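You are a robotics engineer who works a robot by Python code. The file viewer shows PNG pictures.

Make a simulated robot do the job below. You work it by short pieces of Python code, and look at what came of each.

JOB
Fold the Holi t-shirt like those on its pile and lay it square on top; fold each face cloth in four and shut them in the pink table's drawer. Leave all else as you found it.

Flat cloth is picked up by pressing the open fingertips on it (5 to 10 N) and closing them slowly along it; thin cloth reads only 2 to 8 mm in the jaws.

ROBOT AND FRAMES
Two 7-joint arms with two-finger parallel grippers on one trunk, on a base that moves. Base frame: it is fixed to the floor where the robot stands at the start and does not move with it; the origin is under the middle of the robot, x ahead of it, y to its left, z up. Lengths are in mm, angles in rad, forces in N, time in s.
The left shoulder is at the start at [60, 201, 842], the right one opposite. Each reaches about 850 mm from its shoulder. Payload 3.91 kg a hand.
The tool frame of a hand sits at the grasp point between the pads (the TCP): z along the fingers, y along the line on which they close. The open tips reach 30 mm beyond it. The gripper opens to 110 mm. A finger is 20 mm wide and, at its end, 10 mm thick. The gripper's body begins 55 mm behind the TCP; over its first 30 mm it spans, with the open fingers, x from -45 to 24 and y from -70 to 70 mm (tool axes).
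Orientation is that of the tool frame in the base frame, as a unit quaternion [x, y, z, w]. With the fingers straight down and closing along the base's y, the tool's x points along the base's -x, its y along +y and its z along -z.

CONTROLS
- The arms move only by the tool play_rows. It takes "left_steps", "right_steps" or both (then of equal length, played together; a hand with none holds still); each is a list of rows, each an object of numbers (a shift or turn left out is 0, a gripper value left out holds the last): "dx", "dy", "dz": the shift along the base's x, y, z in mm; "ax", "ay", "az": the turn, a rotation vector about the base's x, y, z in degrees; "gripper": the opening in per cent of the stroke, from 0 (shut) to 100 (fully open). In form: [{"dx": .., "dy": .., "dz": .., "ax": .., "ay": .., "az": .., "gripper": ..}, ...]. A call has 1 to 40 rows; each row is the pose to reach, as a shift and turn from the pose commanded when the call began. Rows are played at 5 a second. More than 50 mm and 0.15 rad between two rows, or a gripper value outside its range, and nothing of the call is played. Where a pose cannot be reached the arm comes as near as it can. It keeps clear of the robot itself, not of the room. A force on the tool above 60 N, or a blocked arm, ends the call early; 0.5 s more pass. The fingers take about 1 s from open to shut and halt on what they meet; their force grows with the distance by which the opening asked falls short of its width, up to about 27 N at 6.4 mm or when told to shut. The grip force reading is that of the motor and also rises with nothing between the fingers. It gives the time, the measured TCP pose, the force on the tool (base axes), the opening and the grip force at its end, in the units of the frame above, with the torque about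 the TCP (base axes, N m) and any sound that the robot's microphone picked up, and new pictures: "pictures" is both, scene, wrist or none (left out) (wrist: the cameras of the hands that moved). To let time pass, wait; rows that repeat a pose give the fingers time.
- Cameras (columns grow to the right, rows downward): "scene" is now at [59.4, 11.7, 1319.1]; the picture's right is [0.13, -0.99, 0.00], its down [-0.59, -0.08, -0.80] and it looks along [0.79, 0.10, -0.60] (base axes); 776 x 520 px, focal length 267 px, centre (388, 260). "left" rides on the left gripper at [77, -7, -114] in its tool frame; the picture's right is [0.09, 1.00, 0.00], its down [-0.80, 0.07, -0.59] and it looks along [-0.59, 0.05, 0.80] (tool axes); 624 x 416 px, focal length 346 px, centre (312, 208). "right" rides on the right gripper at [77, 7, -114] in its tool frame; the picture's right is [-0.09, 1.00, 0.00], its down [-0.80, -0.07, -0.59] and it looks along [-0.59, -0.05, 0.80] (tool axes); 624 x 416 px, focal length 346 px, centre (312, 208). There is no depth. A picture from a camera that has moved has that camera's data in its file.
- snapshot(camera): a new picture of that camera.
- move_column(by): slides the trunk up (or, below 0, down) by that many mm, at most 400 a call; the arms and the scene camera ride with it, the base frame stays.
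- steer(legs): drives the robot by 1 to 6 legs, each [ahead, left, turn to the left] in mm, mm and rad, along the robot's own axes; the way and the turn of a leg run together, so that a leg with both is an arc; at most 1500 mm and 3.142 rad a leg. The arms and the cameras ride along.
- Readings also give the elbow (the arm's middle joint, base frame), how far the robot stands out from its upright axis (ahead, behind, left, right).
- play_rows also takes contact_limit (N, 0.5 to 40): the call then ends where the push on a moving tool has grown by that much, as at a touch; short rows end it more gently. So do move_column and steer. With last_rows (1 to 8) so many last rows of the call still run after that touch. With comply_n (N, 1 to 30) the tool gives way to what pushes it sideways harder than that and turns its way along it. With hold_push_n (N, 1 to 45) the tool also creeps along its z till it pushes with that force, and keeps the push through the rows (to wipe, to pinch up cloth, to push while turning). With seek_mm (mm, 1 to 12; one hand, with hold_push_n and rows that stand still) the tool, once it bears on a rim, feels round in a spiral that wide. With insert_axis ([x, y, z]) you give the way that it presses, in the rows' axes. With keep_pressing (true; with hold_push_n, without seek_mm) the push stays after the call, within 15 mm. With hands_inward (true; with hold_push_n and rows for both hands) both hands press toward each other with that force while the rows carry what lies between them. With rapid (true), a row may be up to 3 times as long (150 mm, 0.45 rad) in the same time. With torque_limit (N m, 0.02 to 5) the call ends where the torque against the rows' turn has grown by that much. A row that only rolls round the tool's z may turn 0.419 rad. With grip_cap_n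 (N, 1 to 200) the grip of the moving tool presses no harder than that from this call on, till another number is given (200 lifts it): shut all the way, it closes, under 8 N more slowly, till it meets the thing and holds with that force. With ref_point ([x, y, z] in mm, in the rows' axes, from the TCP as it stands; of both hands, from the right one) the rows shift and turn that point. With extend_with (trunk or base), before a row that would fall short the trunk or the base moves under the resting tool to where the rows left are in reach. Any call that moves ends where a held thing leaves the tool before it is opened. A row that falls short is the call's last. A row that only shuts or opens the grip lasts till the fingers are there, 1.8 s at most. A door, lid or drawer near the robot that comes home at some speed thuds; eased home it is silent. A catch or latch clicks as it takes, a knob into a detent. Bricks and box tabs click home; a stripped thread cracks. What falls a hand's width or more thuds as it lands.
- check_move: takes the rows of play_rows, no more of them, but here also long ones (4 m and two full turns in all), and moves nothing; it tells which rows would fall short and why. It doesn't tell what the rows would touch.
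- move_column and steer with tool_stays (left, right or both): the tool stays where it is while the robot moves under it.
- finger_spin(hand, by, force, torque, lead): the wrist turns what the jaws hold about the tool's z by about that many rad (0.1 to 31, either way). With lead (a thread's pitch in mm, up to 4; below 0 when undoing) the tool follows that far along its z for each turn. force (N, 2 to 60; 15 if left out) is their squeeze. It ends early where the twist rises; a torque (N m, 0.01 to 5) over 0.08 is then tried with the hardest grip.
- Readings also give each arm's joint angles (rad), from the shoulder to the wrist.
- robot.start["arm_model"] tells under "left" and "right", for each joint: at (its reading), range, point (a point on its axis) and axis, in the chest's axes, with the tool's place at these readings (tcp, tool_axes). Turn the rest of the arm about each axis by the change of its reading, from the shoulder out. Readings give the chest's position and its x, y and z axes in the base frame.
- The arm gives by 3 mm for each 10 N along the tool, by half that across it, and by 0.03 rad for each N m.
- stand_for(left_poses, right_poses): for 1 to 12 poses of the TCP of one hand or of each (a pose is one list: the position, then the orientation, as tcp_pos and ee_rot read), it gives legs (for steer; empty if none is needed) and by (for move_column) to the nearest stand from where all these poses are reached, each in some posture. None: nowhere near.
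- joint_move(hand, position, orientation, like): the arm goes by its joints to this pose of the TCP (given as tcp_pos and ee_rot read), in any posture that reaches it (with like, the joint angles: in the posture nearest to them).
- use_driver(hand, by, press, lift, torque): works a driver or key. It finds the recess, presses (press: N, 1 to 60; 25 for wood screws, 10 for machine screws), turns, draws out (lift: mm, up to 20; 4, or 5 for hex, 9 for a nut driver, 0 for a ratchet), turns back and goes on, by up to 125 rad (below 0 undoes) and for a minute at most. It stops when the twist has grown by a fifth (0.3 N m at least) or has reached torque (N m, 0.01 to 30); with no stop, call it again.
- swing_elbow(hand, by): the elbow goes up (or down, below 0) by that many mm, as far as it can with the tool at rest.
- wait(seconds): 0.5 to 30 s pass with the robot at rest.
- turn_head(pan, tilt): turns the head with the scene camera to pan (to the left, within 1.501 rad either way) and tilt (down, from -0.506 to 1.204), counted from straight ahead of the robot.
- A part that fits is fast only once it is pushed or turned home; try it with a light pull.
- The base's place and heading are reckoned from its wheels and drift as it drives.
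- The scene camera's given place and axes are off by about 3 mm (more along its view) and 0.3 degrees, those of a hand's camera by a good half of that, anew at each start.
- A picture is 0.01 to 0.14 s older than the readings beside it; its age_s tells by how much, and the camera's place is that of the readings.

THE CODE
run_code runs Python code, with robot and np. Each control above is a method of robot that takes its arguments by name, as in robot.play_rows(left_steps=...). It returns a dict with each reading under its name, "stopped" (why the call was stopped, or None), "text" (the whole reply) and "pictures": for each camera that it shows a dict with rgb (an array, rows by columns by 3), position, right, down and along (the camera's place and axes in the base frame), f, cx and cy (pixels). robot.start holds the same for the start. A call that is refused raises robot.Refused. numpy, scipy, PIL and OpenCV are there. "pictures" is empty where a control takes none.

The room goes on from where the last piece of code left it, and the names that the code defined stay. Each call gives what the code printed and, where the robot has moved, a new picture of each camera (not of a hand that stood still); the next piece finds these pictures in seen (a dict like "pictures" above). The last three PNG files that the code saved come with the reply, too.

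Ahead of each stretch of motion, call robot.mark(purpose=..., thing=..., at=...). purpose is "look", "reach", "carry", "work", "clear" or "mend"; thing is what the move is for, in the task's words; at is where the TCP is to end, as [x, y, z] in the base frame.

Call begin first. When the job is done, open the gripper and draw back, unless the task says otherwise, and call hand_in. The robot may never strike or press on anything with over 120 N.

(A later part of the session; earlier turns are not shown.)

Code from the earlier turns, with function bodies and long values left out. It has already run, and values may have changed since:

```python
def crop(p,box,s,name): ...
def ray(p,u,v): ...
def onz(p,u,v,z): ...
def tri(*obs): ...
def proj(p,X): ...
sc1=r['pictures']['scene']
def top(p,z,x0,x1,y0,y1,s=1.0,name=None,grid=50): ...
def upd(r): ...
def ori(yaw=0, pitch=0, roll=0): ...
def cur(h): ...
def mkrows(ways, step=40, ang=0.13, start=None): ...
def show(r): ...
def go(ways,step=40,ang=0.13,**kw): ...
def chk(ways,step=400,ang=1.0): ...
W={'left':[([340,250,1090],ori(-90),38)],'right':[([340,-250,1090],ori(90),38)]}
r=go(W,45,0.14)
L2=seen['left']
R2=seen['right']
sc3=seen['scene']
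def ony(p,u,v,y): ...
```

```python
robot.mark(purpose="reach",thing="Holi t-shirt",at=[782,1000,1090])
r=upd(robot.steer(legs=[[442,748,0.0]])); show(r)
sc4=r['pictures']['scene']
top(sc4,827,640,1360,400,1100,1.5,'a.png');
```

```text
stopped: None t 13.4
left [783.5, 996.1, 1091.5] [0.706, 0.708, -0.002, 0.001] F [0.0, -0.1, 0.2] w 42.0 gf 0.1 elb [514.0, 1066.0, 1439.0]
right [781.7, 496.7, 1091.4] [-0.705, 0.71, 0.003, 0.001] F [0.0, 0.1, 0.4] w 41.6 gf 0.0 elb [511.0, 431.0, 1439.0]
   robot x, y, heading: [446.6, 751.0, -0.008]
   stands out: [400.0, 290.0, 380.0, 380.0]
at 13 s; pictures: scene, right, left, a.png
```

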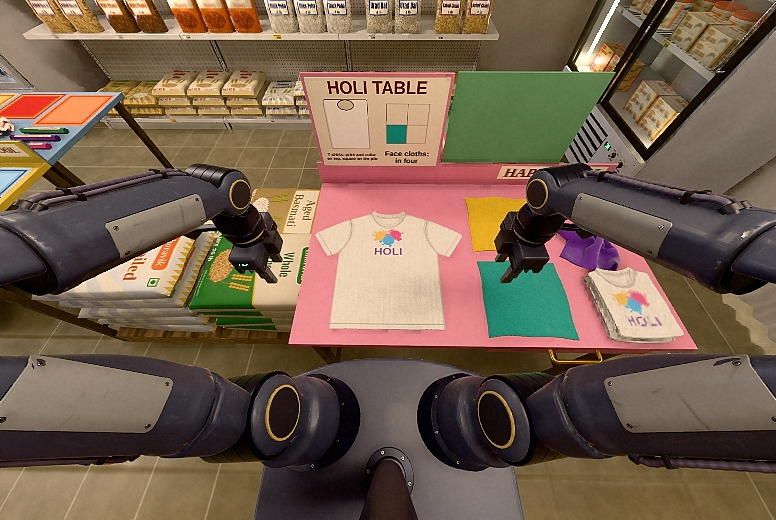

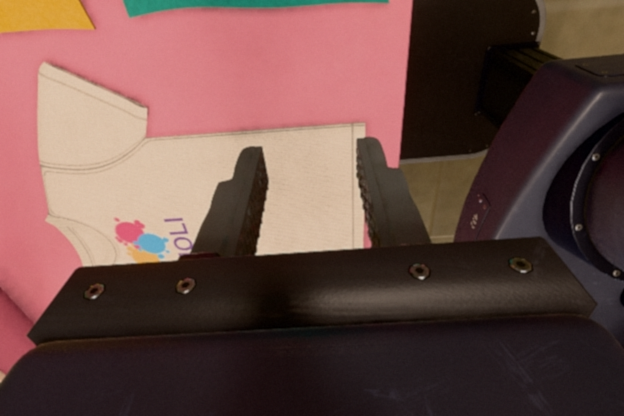

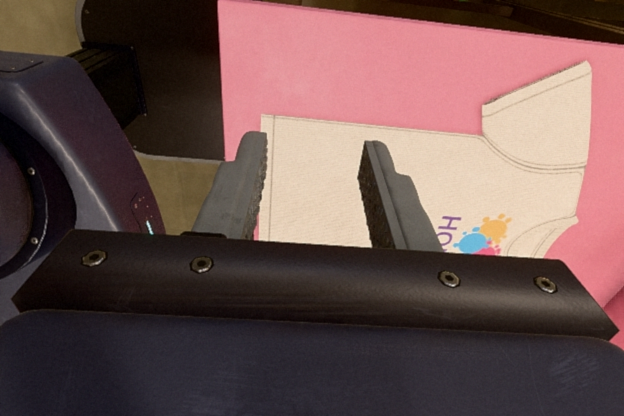

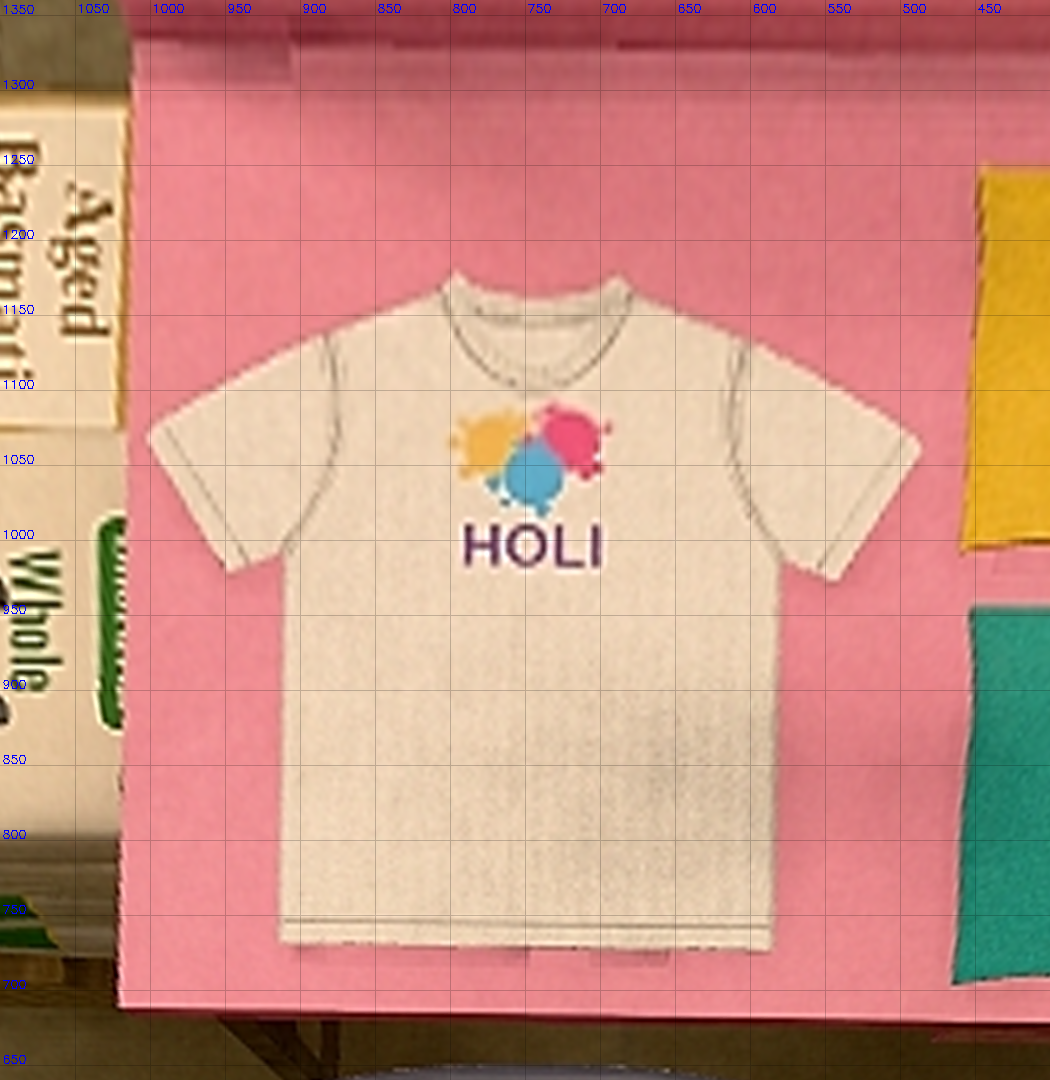

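```python
L4=seen['left'];R4=seen['right']
crop(L4,(400,40,624,270),4,'a.png')
crop(sc4,(540,215,710,360),6,'b.png')
crop(sc4,(300,70,460,180),6,'c.png')
print('hem L',tri((sc4,329.5,328.5),(L4,261,115)))
print('hem R',tri((sc4,445.5,329.5),(R4,365,124)))
print('slv L',tri((sc4,316,235),(L4,588,61)))
print('slv R',tri((sc4,462,234.5),(R4,43,63)))
print('table FL',tri((sc4,289.5,344),(L4,218,0)))
```

```text
hem L (array([732.1, 915.1, 822.1]), [np.float64(1.5350970933746058), np.float64(1.5350970933745793)])
hem R (array([727.4, 585.2, 829.7]), [np.float64(0.4538728262620028), np.float64(0.45387282626204106)])
slv L (array([1079.2, 1004.2,  812.4]), [np.float64(0.29744807365038683), np.float64(0.2974480736501403)])
slv R (array([1061.6,  487.4,  830.1]), [np.float64(3.0426206674049974), np.float64(3.042620667405067)])
table FL (array([ 690.1, 1024.3,  815.3]), [np.float64(2.541328262123318), np.float64(2.5413282621230358)])
at 13 s; pictures: a.png, b.png, c.png
```

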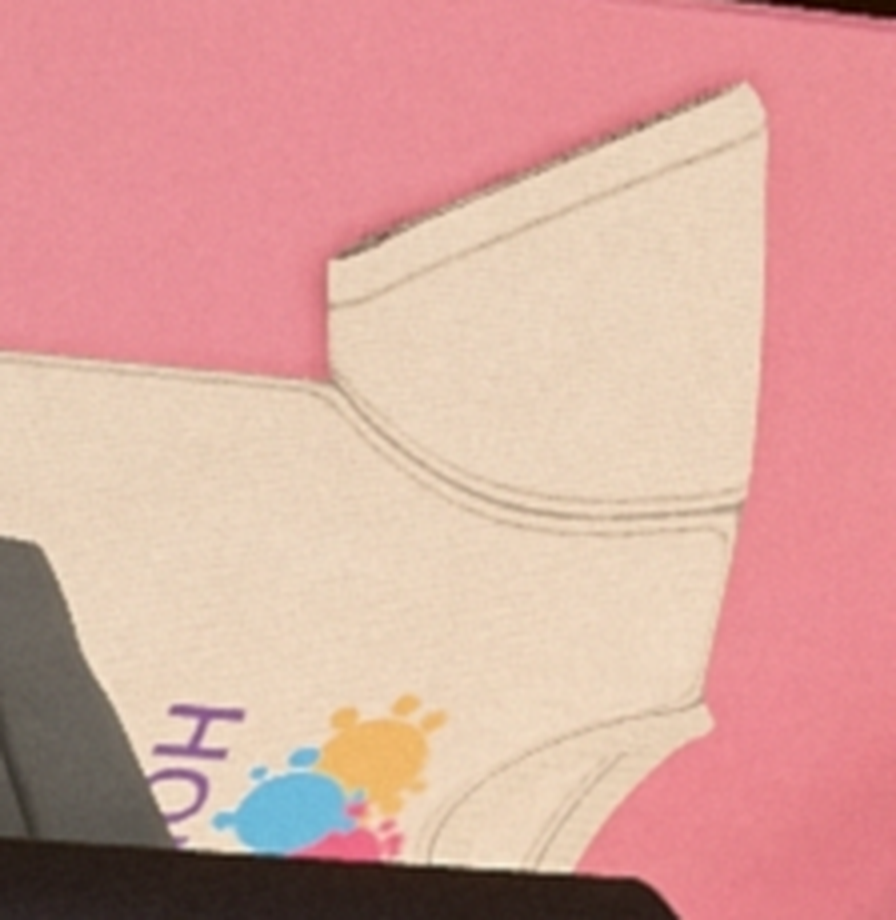

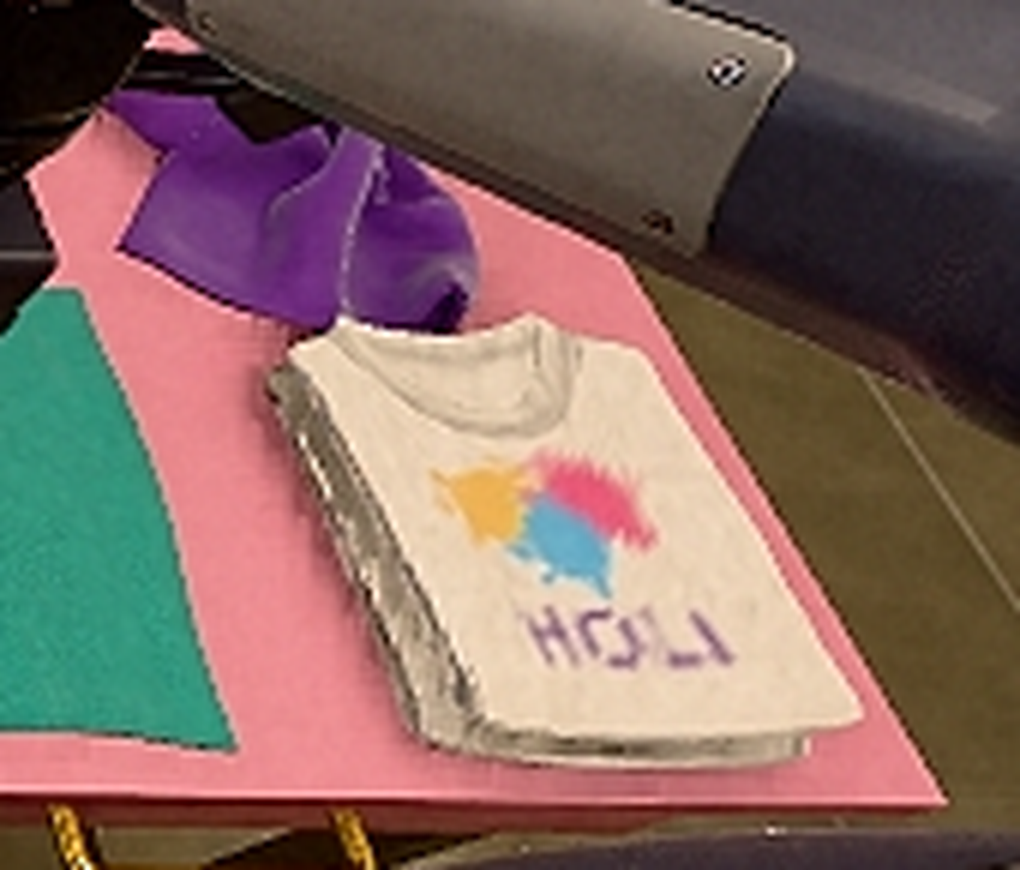

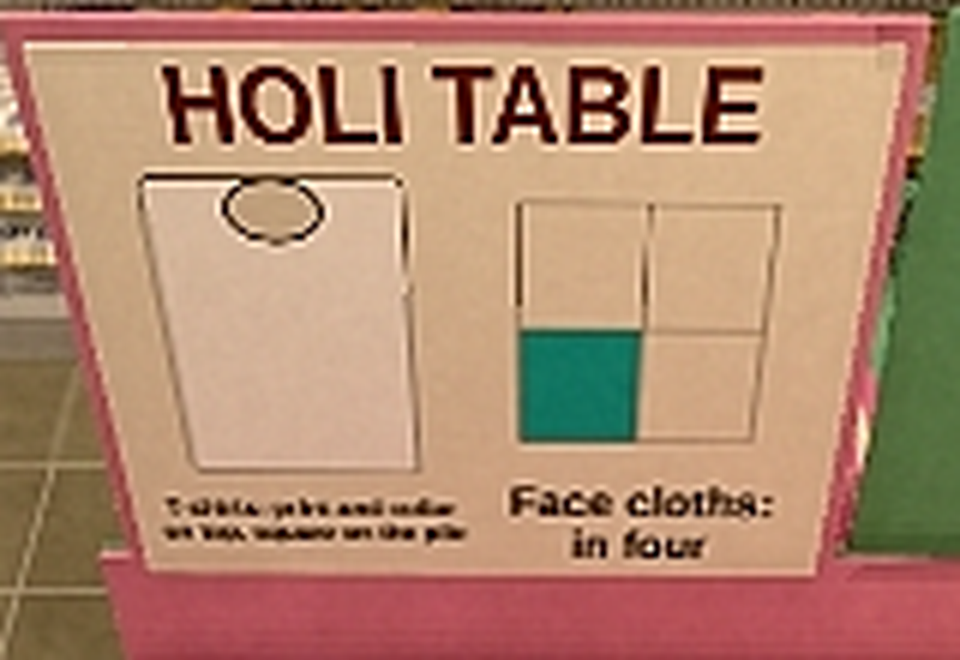

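```python
for n,a,b in [('fr',(683.5,334.5),(427,321)),('fl',(620,336),(379,316)),('br',(647,273.5),(427,285)),('bl',(588,274),(384,281.5))]:
    print(n,tri((sc4,*a),(sc1,*b)))
print('tbl',tri((sc4,697.5,348.5),(sc1,441,335)))
robot.mark(purpose="reach",thing="Holi t-shirt",at=[765,893,868])
W={'left':[([770,905,930],ori(-90)),([765,893,868],ori(-90))],'right':[([766,594,930],ori(90)),([761,606,868],ori(90))]}
chk(W)
r=go(W,35)
```

```text
fr (array([702. , -45.8, 858.2]), [np.float64(0.15732254666164555), np.float64(0.15732254666174506)])
fl (array([699.3, 126.7, 860.3]), [np.float64(1.563536786211837), np.float64(1.5635367862121234)])
br (array([888.7, -43.5, 861.5]), [np.float64(0.015054607436240909), np.float64(0.015054607436309922)])
bl (array([889.4, 134.6, 859.2]), [np.float64(0.6325483469391531), np.float64(0.6325483469394754)])
tbl (array([673.5, -97.8, 825.1]), [np.float64(0.12576321858731482), np.float64(0.1257632185871535)])
every row is in reach
stopped: None t 15.7
left [764.8, 893.8, 868.0] [0.706, 0.708, -0.001, 0.0] F [0.1, 0.0, 0.0] w 42.0 gf 0.1 elb [728.0, 970.0, 1374.0]
right [761.1, 606.6, 867.4] [0.708, -0.706, 0.0, 0.0] F [-0.1, 0.0, 0.3] w 41.6 gf 0.0 elb [724.0, 550.0, 1378.0]
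   left joints allow a turn about the tool's z of: [2.793, -5.585]
   right joints allow a turn about the tool's z of: [5.585, -2.793]
   robot x, y, heading: [446.6, 751.1, -0.008]
   stands out: [380.0, 290.0, 290.0, 290.0]
at 16 s; pictures: scene, right, left
```

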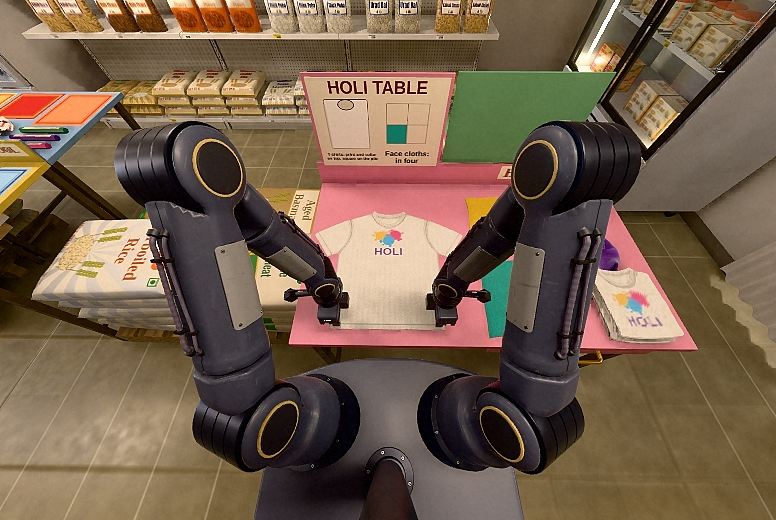

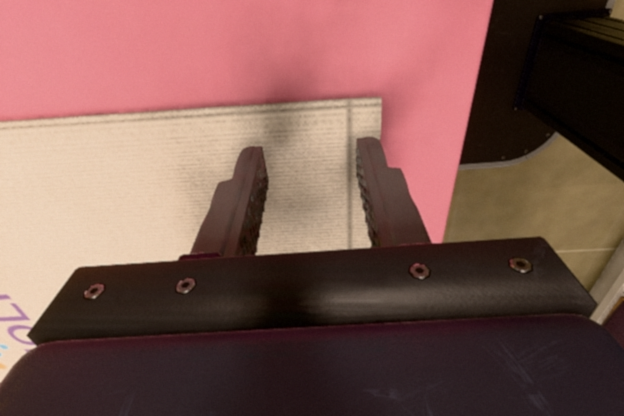

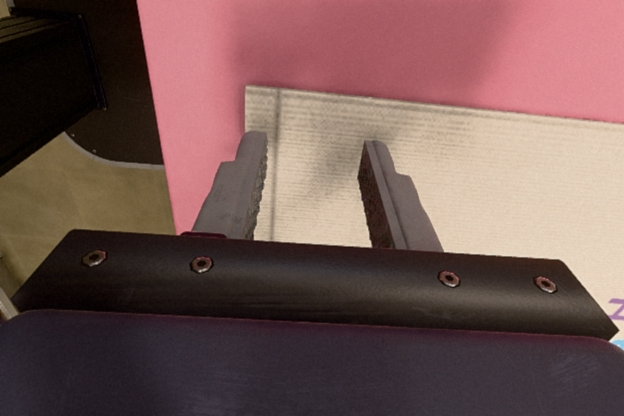

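```python
print(onz(seen['left'],245,86,827),onz(seen['right'],382,98,827))
def pinch(hands,g0,force=7,pre=6,dg=5,**kw):
    gs=list(np.arange(g0-dg,0,-dg))+[0,0,0]
    rows=[{} for _ in range(pre)]
    rows=[dict(gripper=float(g0)) for _ in range(pre)]+[dict(gripper=float(g)) for g in gs]
    r=upd(robot.play_rows(**{h+'_steps':rows for h in hands},hold_push_n=force,**kw)); show(r); return r
robot.mark(purpose="work",thing="Holi t-shirt",at=[765,893,856])
rows=[dict(gripper=38.0) for _ in range(6)]
r=upd(robot.play_rows(left_steps=rows,right_steps=rows,hold_push_n=7)); show(r)
```

```text
[732.5 919.9 827. ] [727.2 585.7 827. ]
stopped: None t 17.4
left [765.6, 893.9, 855.7] [0.706, 0.708, -0.002, 0.001] F [-0.1, 0.0, 0.2] w 42.0 gf 0.0 elb [738.0, 956.0, 1366.0]
right [760.9, 605.7, 857.1] [0.708, -0.706, 0.001, -0.001] F [0.1, 0.1, 0.5] w 41.6 gf 0.1 elb [732.0, 562.0, 1371.0]
   left joints allow a turn about the tool's z of: [2.967, -5.585]
   right joints allow a turn about the tool's z of: [5.585, -2.967]
   robot x, y, heading: [446.6, 751.1, -0.008]
   stands out: [380.0, 290.0, 290.0, 290.0]
at 17 s; pictures: scene, right, left
```

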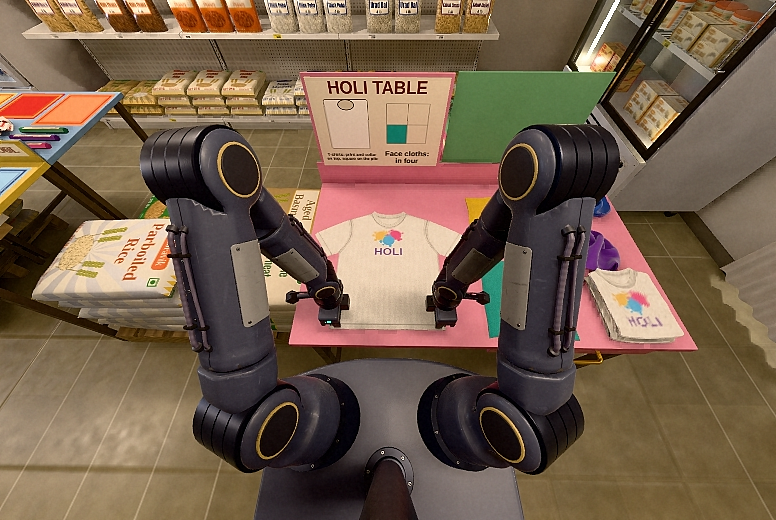

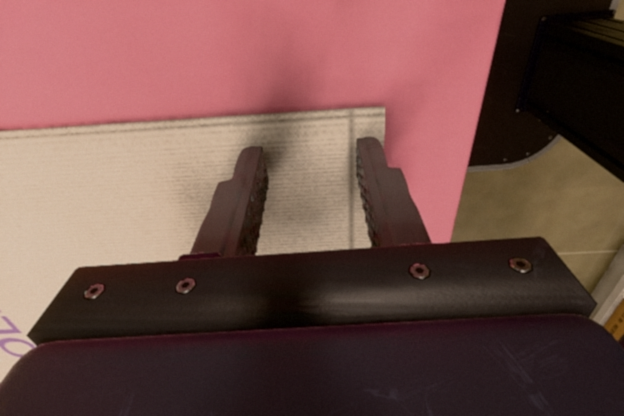

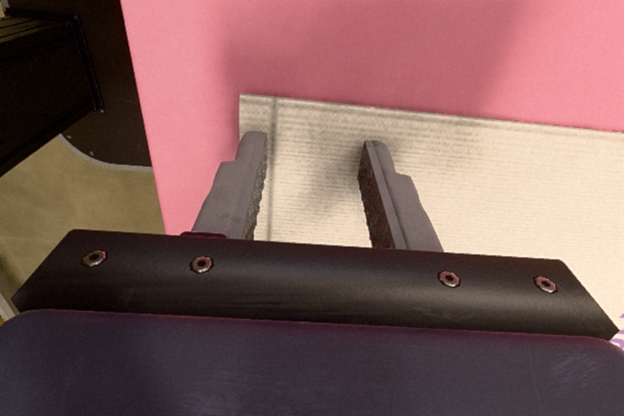

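```python
rows=[dict(gripper=38.0) for _ in range(7)]
r=upd(robot.play_rows(left_steps=rows,right_steps=rows,hold_push_n=7,keep_pressing=True)); show(r)
```

```text
stopped: None t 19.0
left [765.0, 894.0, 852.3] [0.706, 0.708, -0.001, 0.0] F [0.1, -0.1, 7.4] w 42.0 gf 0.1 elb [741.0, 952.0, 1364.0]
right [760.6, 605.9, 852.4] [0.708, -0.706, 0.0, 0.0] F [0.5, -0.4, 7.4] w 41.6 gf 0.6 elb [736.0, 566.0, 1367.0]
   left joints allow a turn about the tool's z of: [2.967, -5.585]
   right joints allow a turn about the tool's z of: [5.585, -2.967]
   robot x, y, heading: [446.6, 751.1, -0.008]
   stands out: [380.0, 290.0, 290.0, 290.0]
at 19 s; pictures: scene, right, left
```

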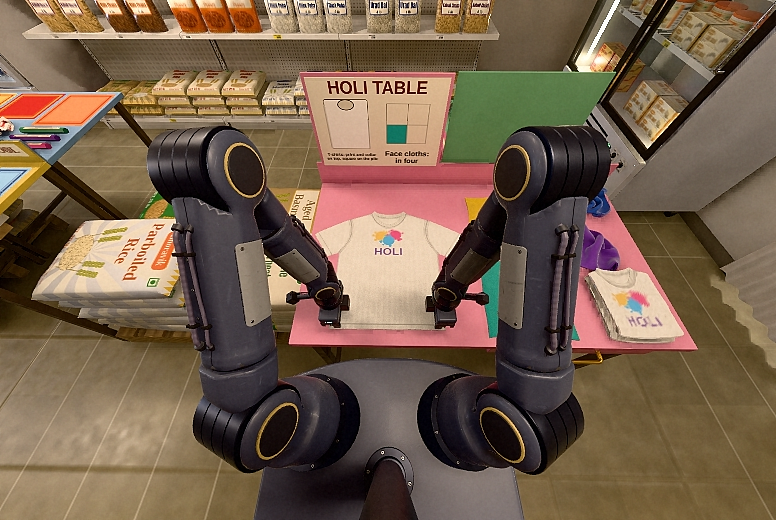

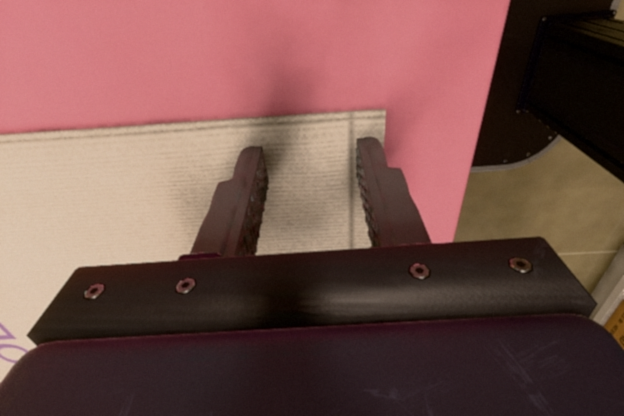

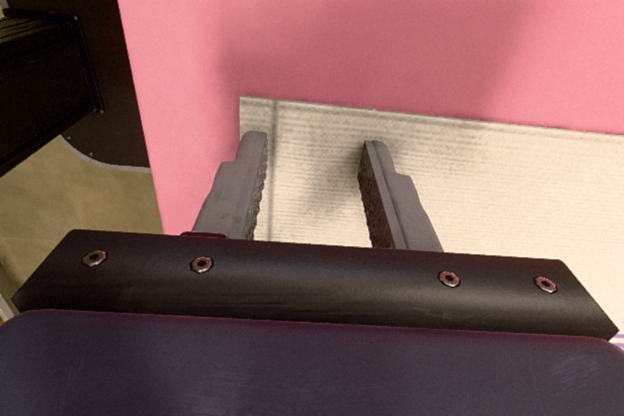

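```python
r=pinch(['left','right'],38,pre=0)
```

```text
stopped: None t 23.6
left [765.0, 893.4, 852.3] [0.708, 0.706, -0.001, -0.002] F [0.0, 0.1, 7.7] w 4.1 gf 27.4 elb [741.0, 951.0, 1364.0]
right [760.9, 606.5, 852.5] [0.709, -0.705, -0.002, -0.001] F [0.3, 0.0, 4.4] w 3.8 gf 27.3 elb [736.0, 564.0, 1367.0]
   left joints allow a turn about the tool's z of: [2.967, -5.585]
   right joints allow a turn about the tool's z of: [5.585, -2.967]
   robot x, y, heading: [446.6, 751.1, -0.008]
   stands out: [380.0, 290.0, 290.0, 290.0]
at 24 s; pictures: scene, right, left
```

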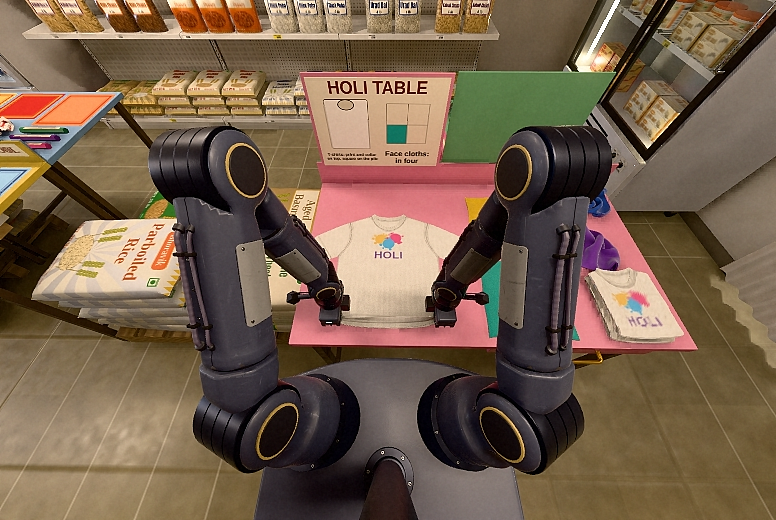

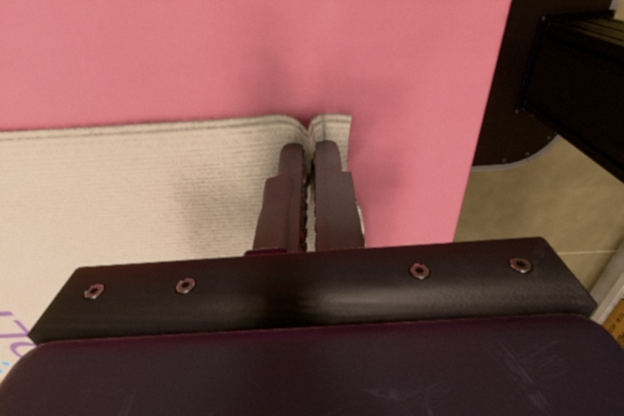

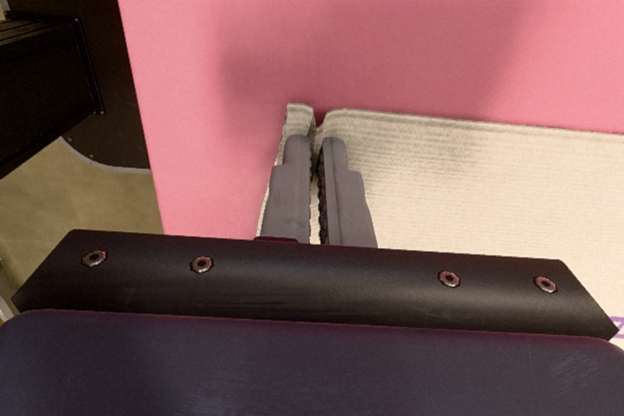

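```python
robot.mark(purpose="work",thing="Holi t-shirt",at=[765,893,1280])
W={'left':[([770,893.5,880],ori(-90),None,15),([790,893.5,1100],ori(-90),None,35),([765,893.5,1280],ori(-90),None,25)],
   'right':[([766,606,880],ori(90),None,15),([787,606,1100],ori(90),None,35),([762,606,1280],ori(90),None,25)]}
chk(W)
r=go(W)
```

```text
every row is in reach
stopped: None t 27.7
left [764.7, 893.9, 1277.7] [0.708, 0.706, 0.002, 0.001] F [0.0, -0.2, -0.4] w 4.1 gf 26.8 elb [506.0, 1065.0, 1439.0]
right [762.5, 606.3, 1278.5] [-0.706, 0.708, -0.001, -0.003] F [0.0, 0.2, -0.4] w 3.8 gf 26.6 elb [507.0, 432.0, 1439.0]
   left joints allow a turn about the tool's z of: [1.92, -3.84]
   right joints allow a turn about the tool's z of: [3.84, -1.92]
   robot x, y, heading: [446.6, 751.1, -0.008]
   stands out: [380.0, 290.0, 390.0, 390.0]
at 28 s; pictures: scene, right, left
```

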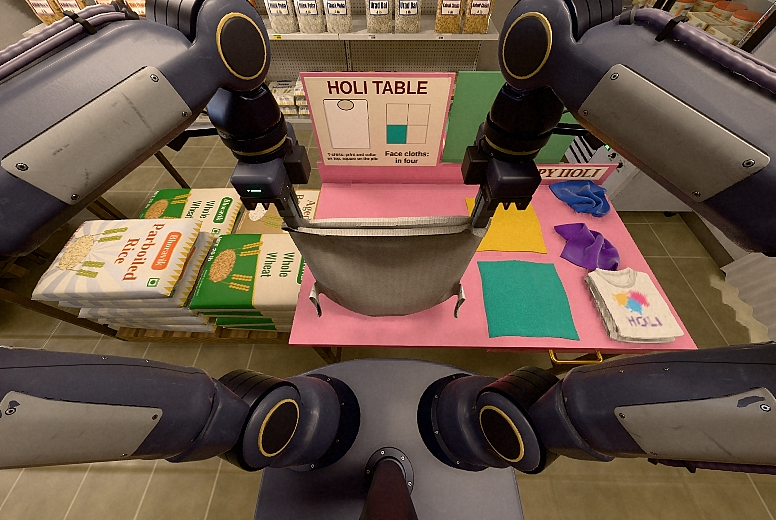

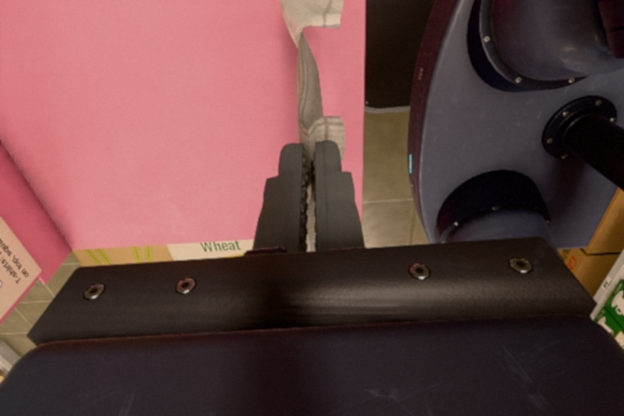

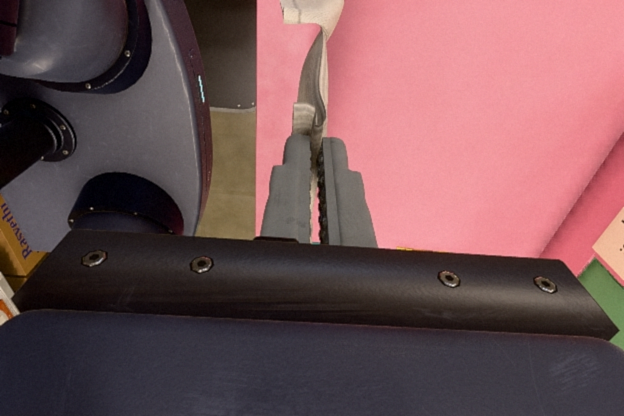

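```python
sc5=seen['scene']
crop(sc5,(270,190,510,350),5,'a.png')
crop(seen['left'],(240,0,400,160),5,'b.png')
crop(seen['right'],(240,0,400,160),5,'c.png')
def onx(p,u,v,x):
    o,d=ray(p,u,v); return o+d*(x-o[0])/d[0]
print(onx(sc5,388,316,765),onx(sc5,388,316,790),onz(sc5,388,316,824))
```

```text
[765.  747.4 836.6] [790.  747.3 770.9] [769.8 747.3 824. ]
at 28 s; pictures: a.png, b.png, c.png
```

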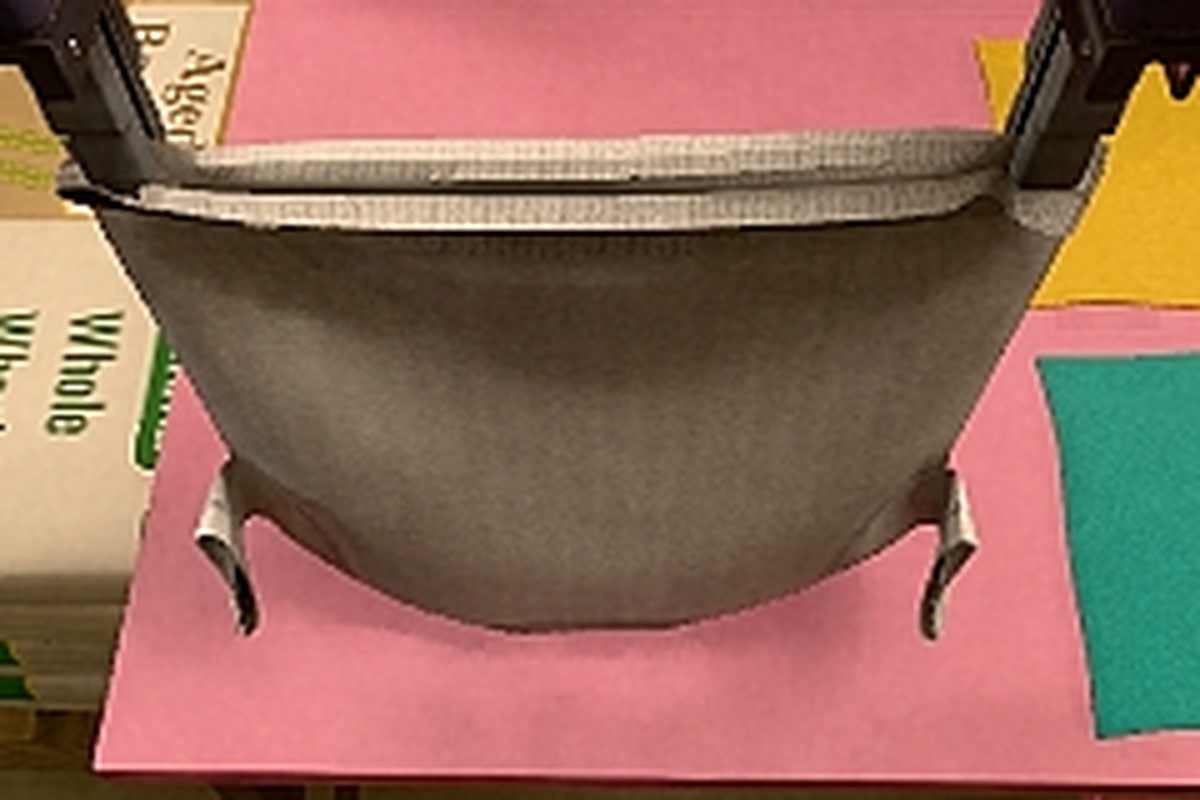

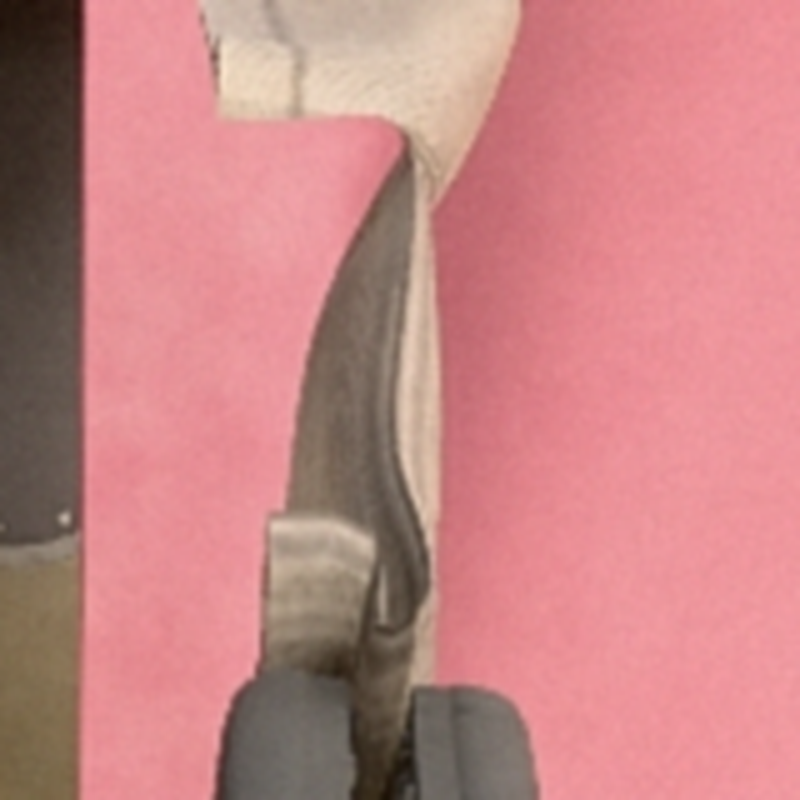

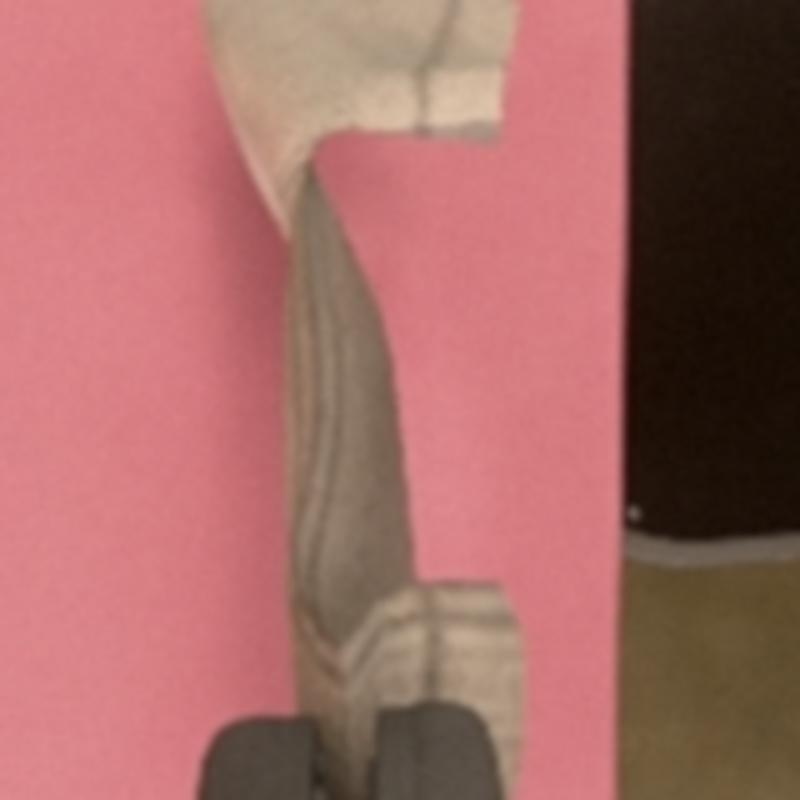

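```python
robot.mark(purpose="work",thing="Holi t-shirt",at=[1125,890,862])
pts=[(722,1262,0,15),(760,1234,0,12),(825,1165,0,20),(935,1052,0,25),(1032,952,3,25),(1100,885,6,20),(1125,864,6,12)]
W={'left':[([x+1,890,z],ori(-90,p),None,s) for x,z,p,s in pts],'right':[([x-1,602,z],ori(90,p),None,s) for x,z,p,s in pts]}
chk(W)
print(len(mkrows(W)['left_steps']))
r=go(W)
top(seen['scene'],824,640,1360,400,1100,1.5,'a.png') if False else None
```

```text
every row is in reach
33
stopped: None t 35.5
left [1126.0, 890.0, 863.6] [0.705, 0.707, 0.036, 0.038] F [0.1, -0.2, 0.0] w 4.1 gf 26.7 elb [832.0, 975.0, 1203.0]
right [1123.2, 601.5, 863.1] [-0.705, 0.707, -0.038, 0.038] F [-0.4, 0.3, 0.5] w 3.8 gf 28.0 elb [829.0, 530.0, 1212.0]
   left joints allow a turn about the tool's z of: [1.92, -4.712]
   right joints allow a turn about the tool's z of: [4.712, -1.745]
   robot x, y, heading: [446.6, 751.1, -0.008]
   stands out: [730.0, 290.0, 300.0, 290.0]
at 36 s; pictures: scene, right, left
```

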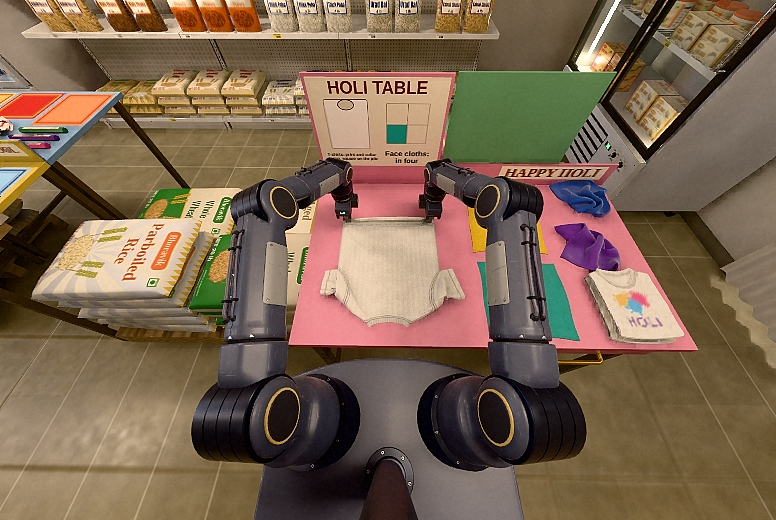

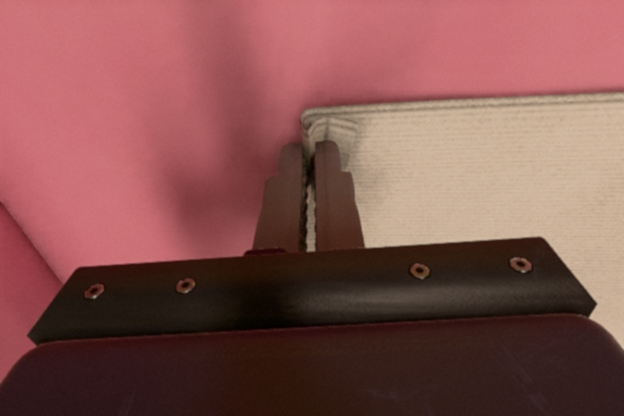

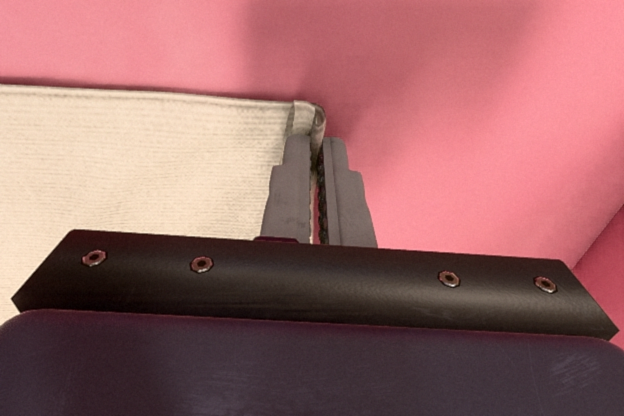

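```python
robot.mark(purpose="clear",thing="Holi t-shirt",at=[1100,900,960])
def both(pts,yl,yr): 
    return {'left':[([x+1,yl,z],ori(-90,p),g,s) for x,z,p,g,s in pts],'right':[([x-1,yr,z],ori(90,p),g,s) for x,z,p,g,s in pts]}
W=both([(1127,865,6,20,5),(1131,866,6,30,2),(1165,868,14,30,12),(1170,910,18,30,25)],890,602)
chk(W)
r=go(W,pictures='both')
sc6=r['pictures']['scene']
top(sc6,824,660,1260,450,1050,1.8,'a.png');
```

```text
every row is in reach
stopped: None t 37.9
left [1171.8, 889.5, 910.3] [0.697, 0.7, 0.11, 0.109] F [0.2, 0.0, -0.2] w 33.0 gf 0.1 elb [827.0, 970.0, 1223.0]
right [1170.2, 601.9, 910.0] [-0.698, 0.699, -0.111, 0.111] F [-0.1, -0.1, 0.2] w 32.8 gf 0.1 elb [824.0, 533.0, 1229.0]
   left joints allow a turn about the tool's z of: [1.92, -4.712]
   right joints allow a turn about the tool's z of: [4.712, -1.92]
   robot x, y, heading: [446.6, 751.1, -0.008]
   stands out: [760.0, 290.0, 290.0, 290.0]
at 38 s; pictures: scene, right, left, a.png
```

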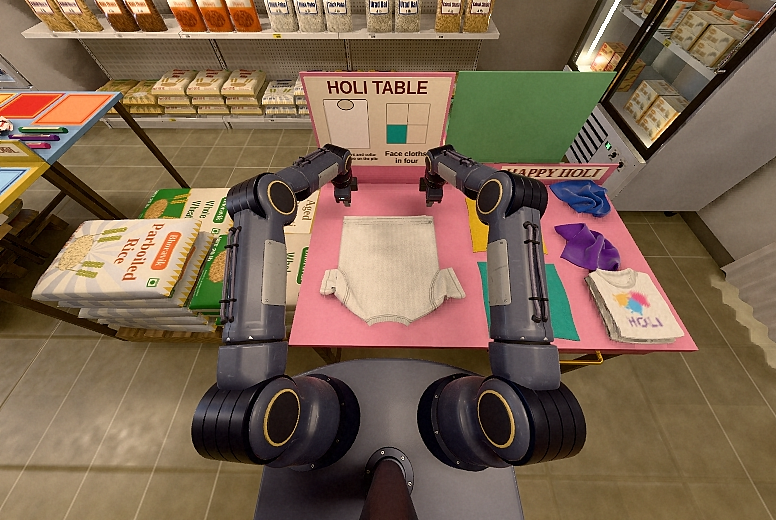

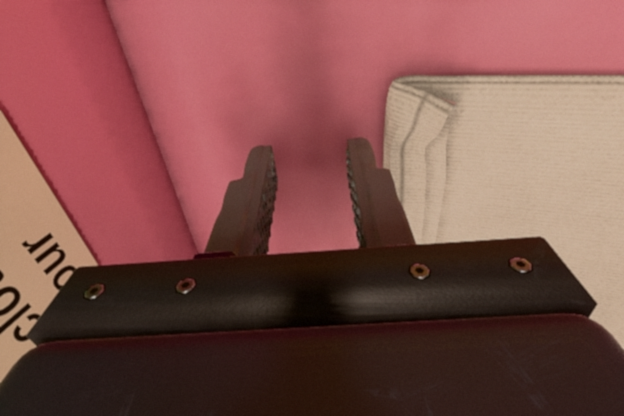

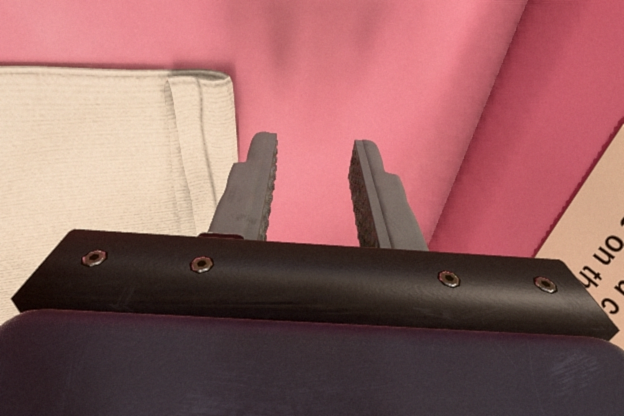

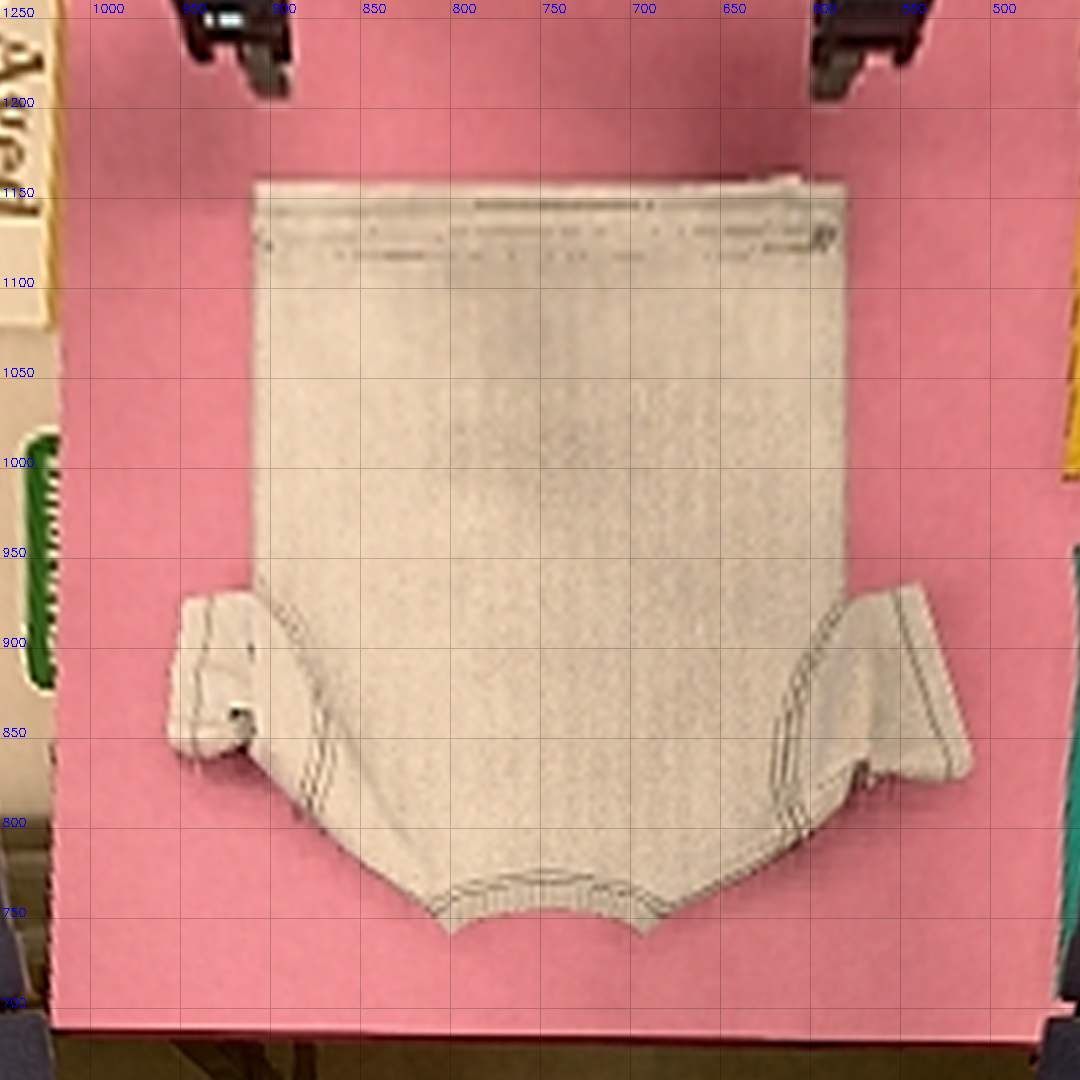

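```python
robot.mark(purpose="mend",thing="Holi t-shirt",at=[1195,860,858])
W=both([(1110,885,2,0,30),(1100,862,0,0,15),(1100,855.6,0,0,4),(1135,856,3,0,10),(1165,857,11,0,10),(1195,858,19,0,12),(1195,900,20,0,25)],860,630)
chk(W)
r=go(W,pictures='both')
sc6=r['pictures']['scene']
top(sc6,824,660,1260,450,1050,1.8,'a.png');
```

```text
every row is in reach
stopped: None t 42.3
left [1195.9, 860.5, 899.7] [0.698, 0.695, 0.124, 0.123] F [0.2, 0.0, -0.3] w 0.0 gf 20.8 elb [836.0, 941.0, 1190.0]
right [1194.0, 630.5, 899.9] [0.698, -0.695, 0.124, -0.123] F [-0.2, 0.1, 0.3] w 0.0 gf 21.4 elb [834.0, 559.0, 1196.0]
   left joints allow a turn about the tool's z of: [1.745, -4.538]
   right joints allow a turn about the tool's z of: [4.538, -1.745]
   robot x, y, heading: [446.6, 751.1, -0.008]
   stands out: [780.0, 290.0, 290.0, 290.0]
at 42 s; pictures: scene, right, left, a.png
```

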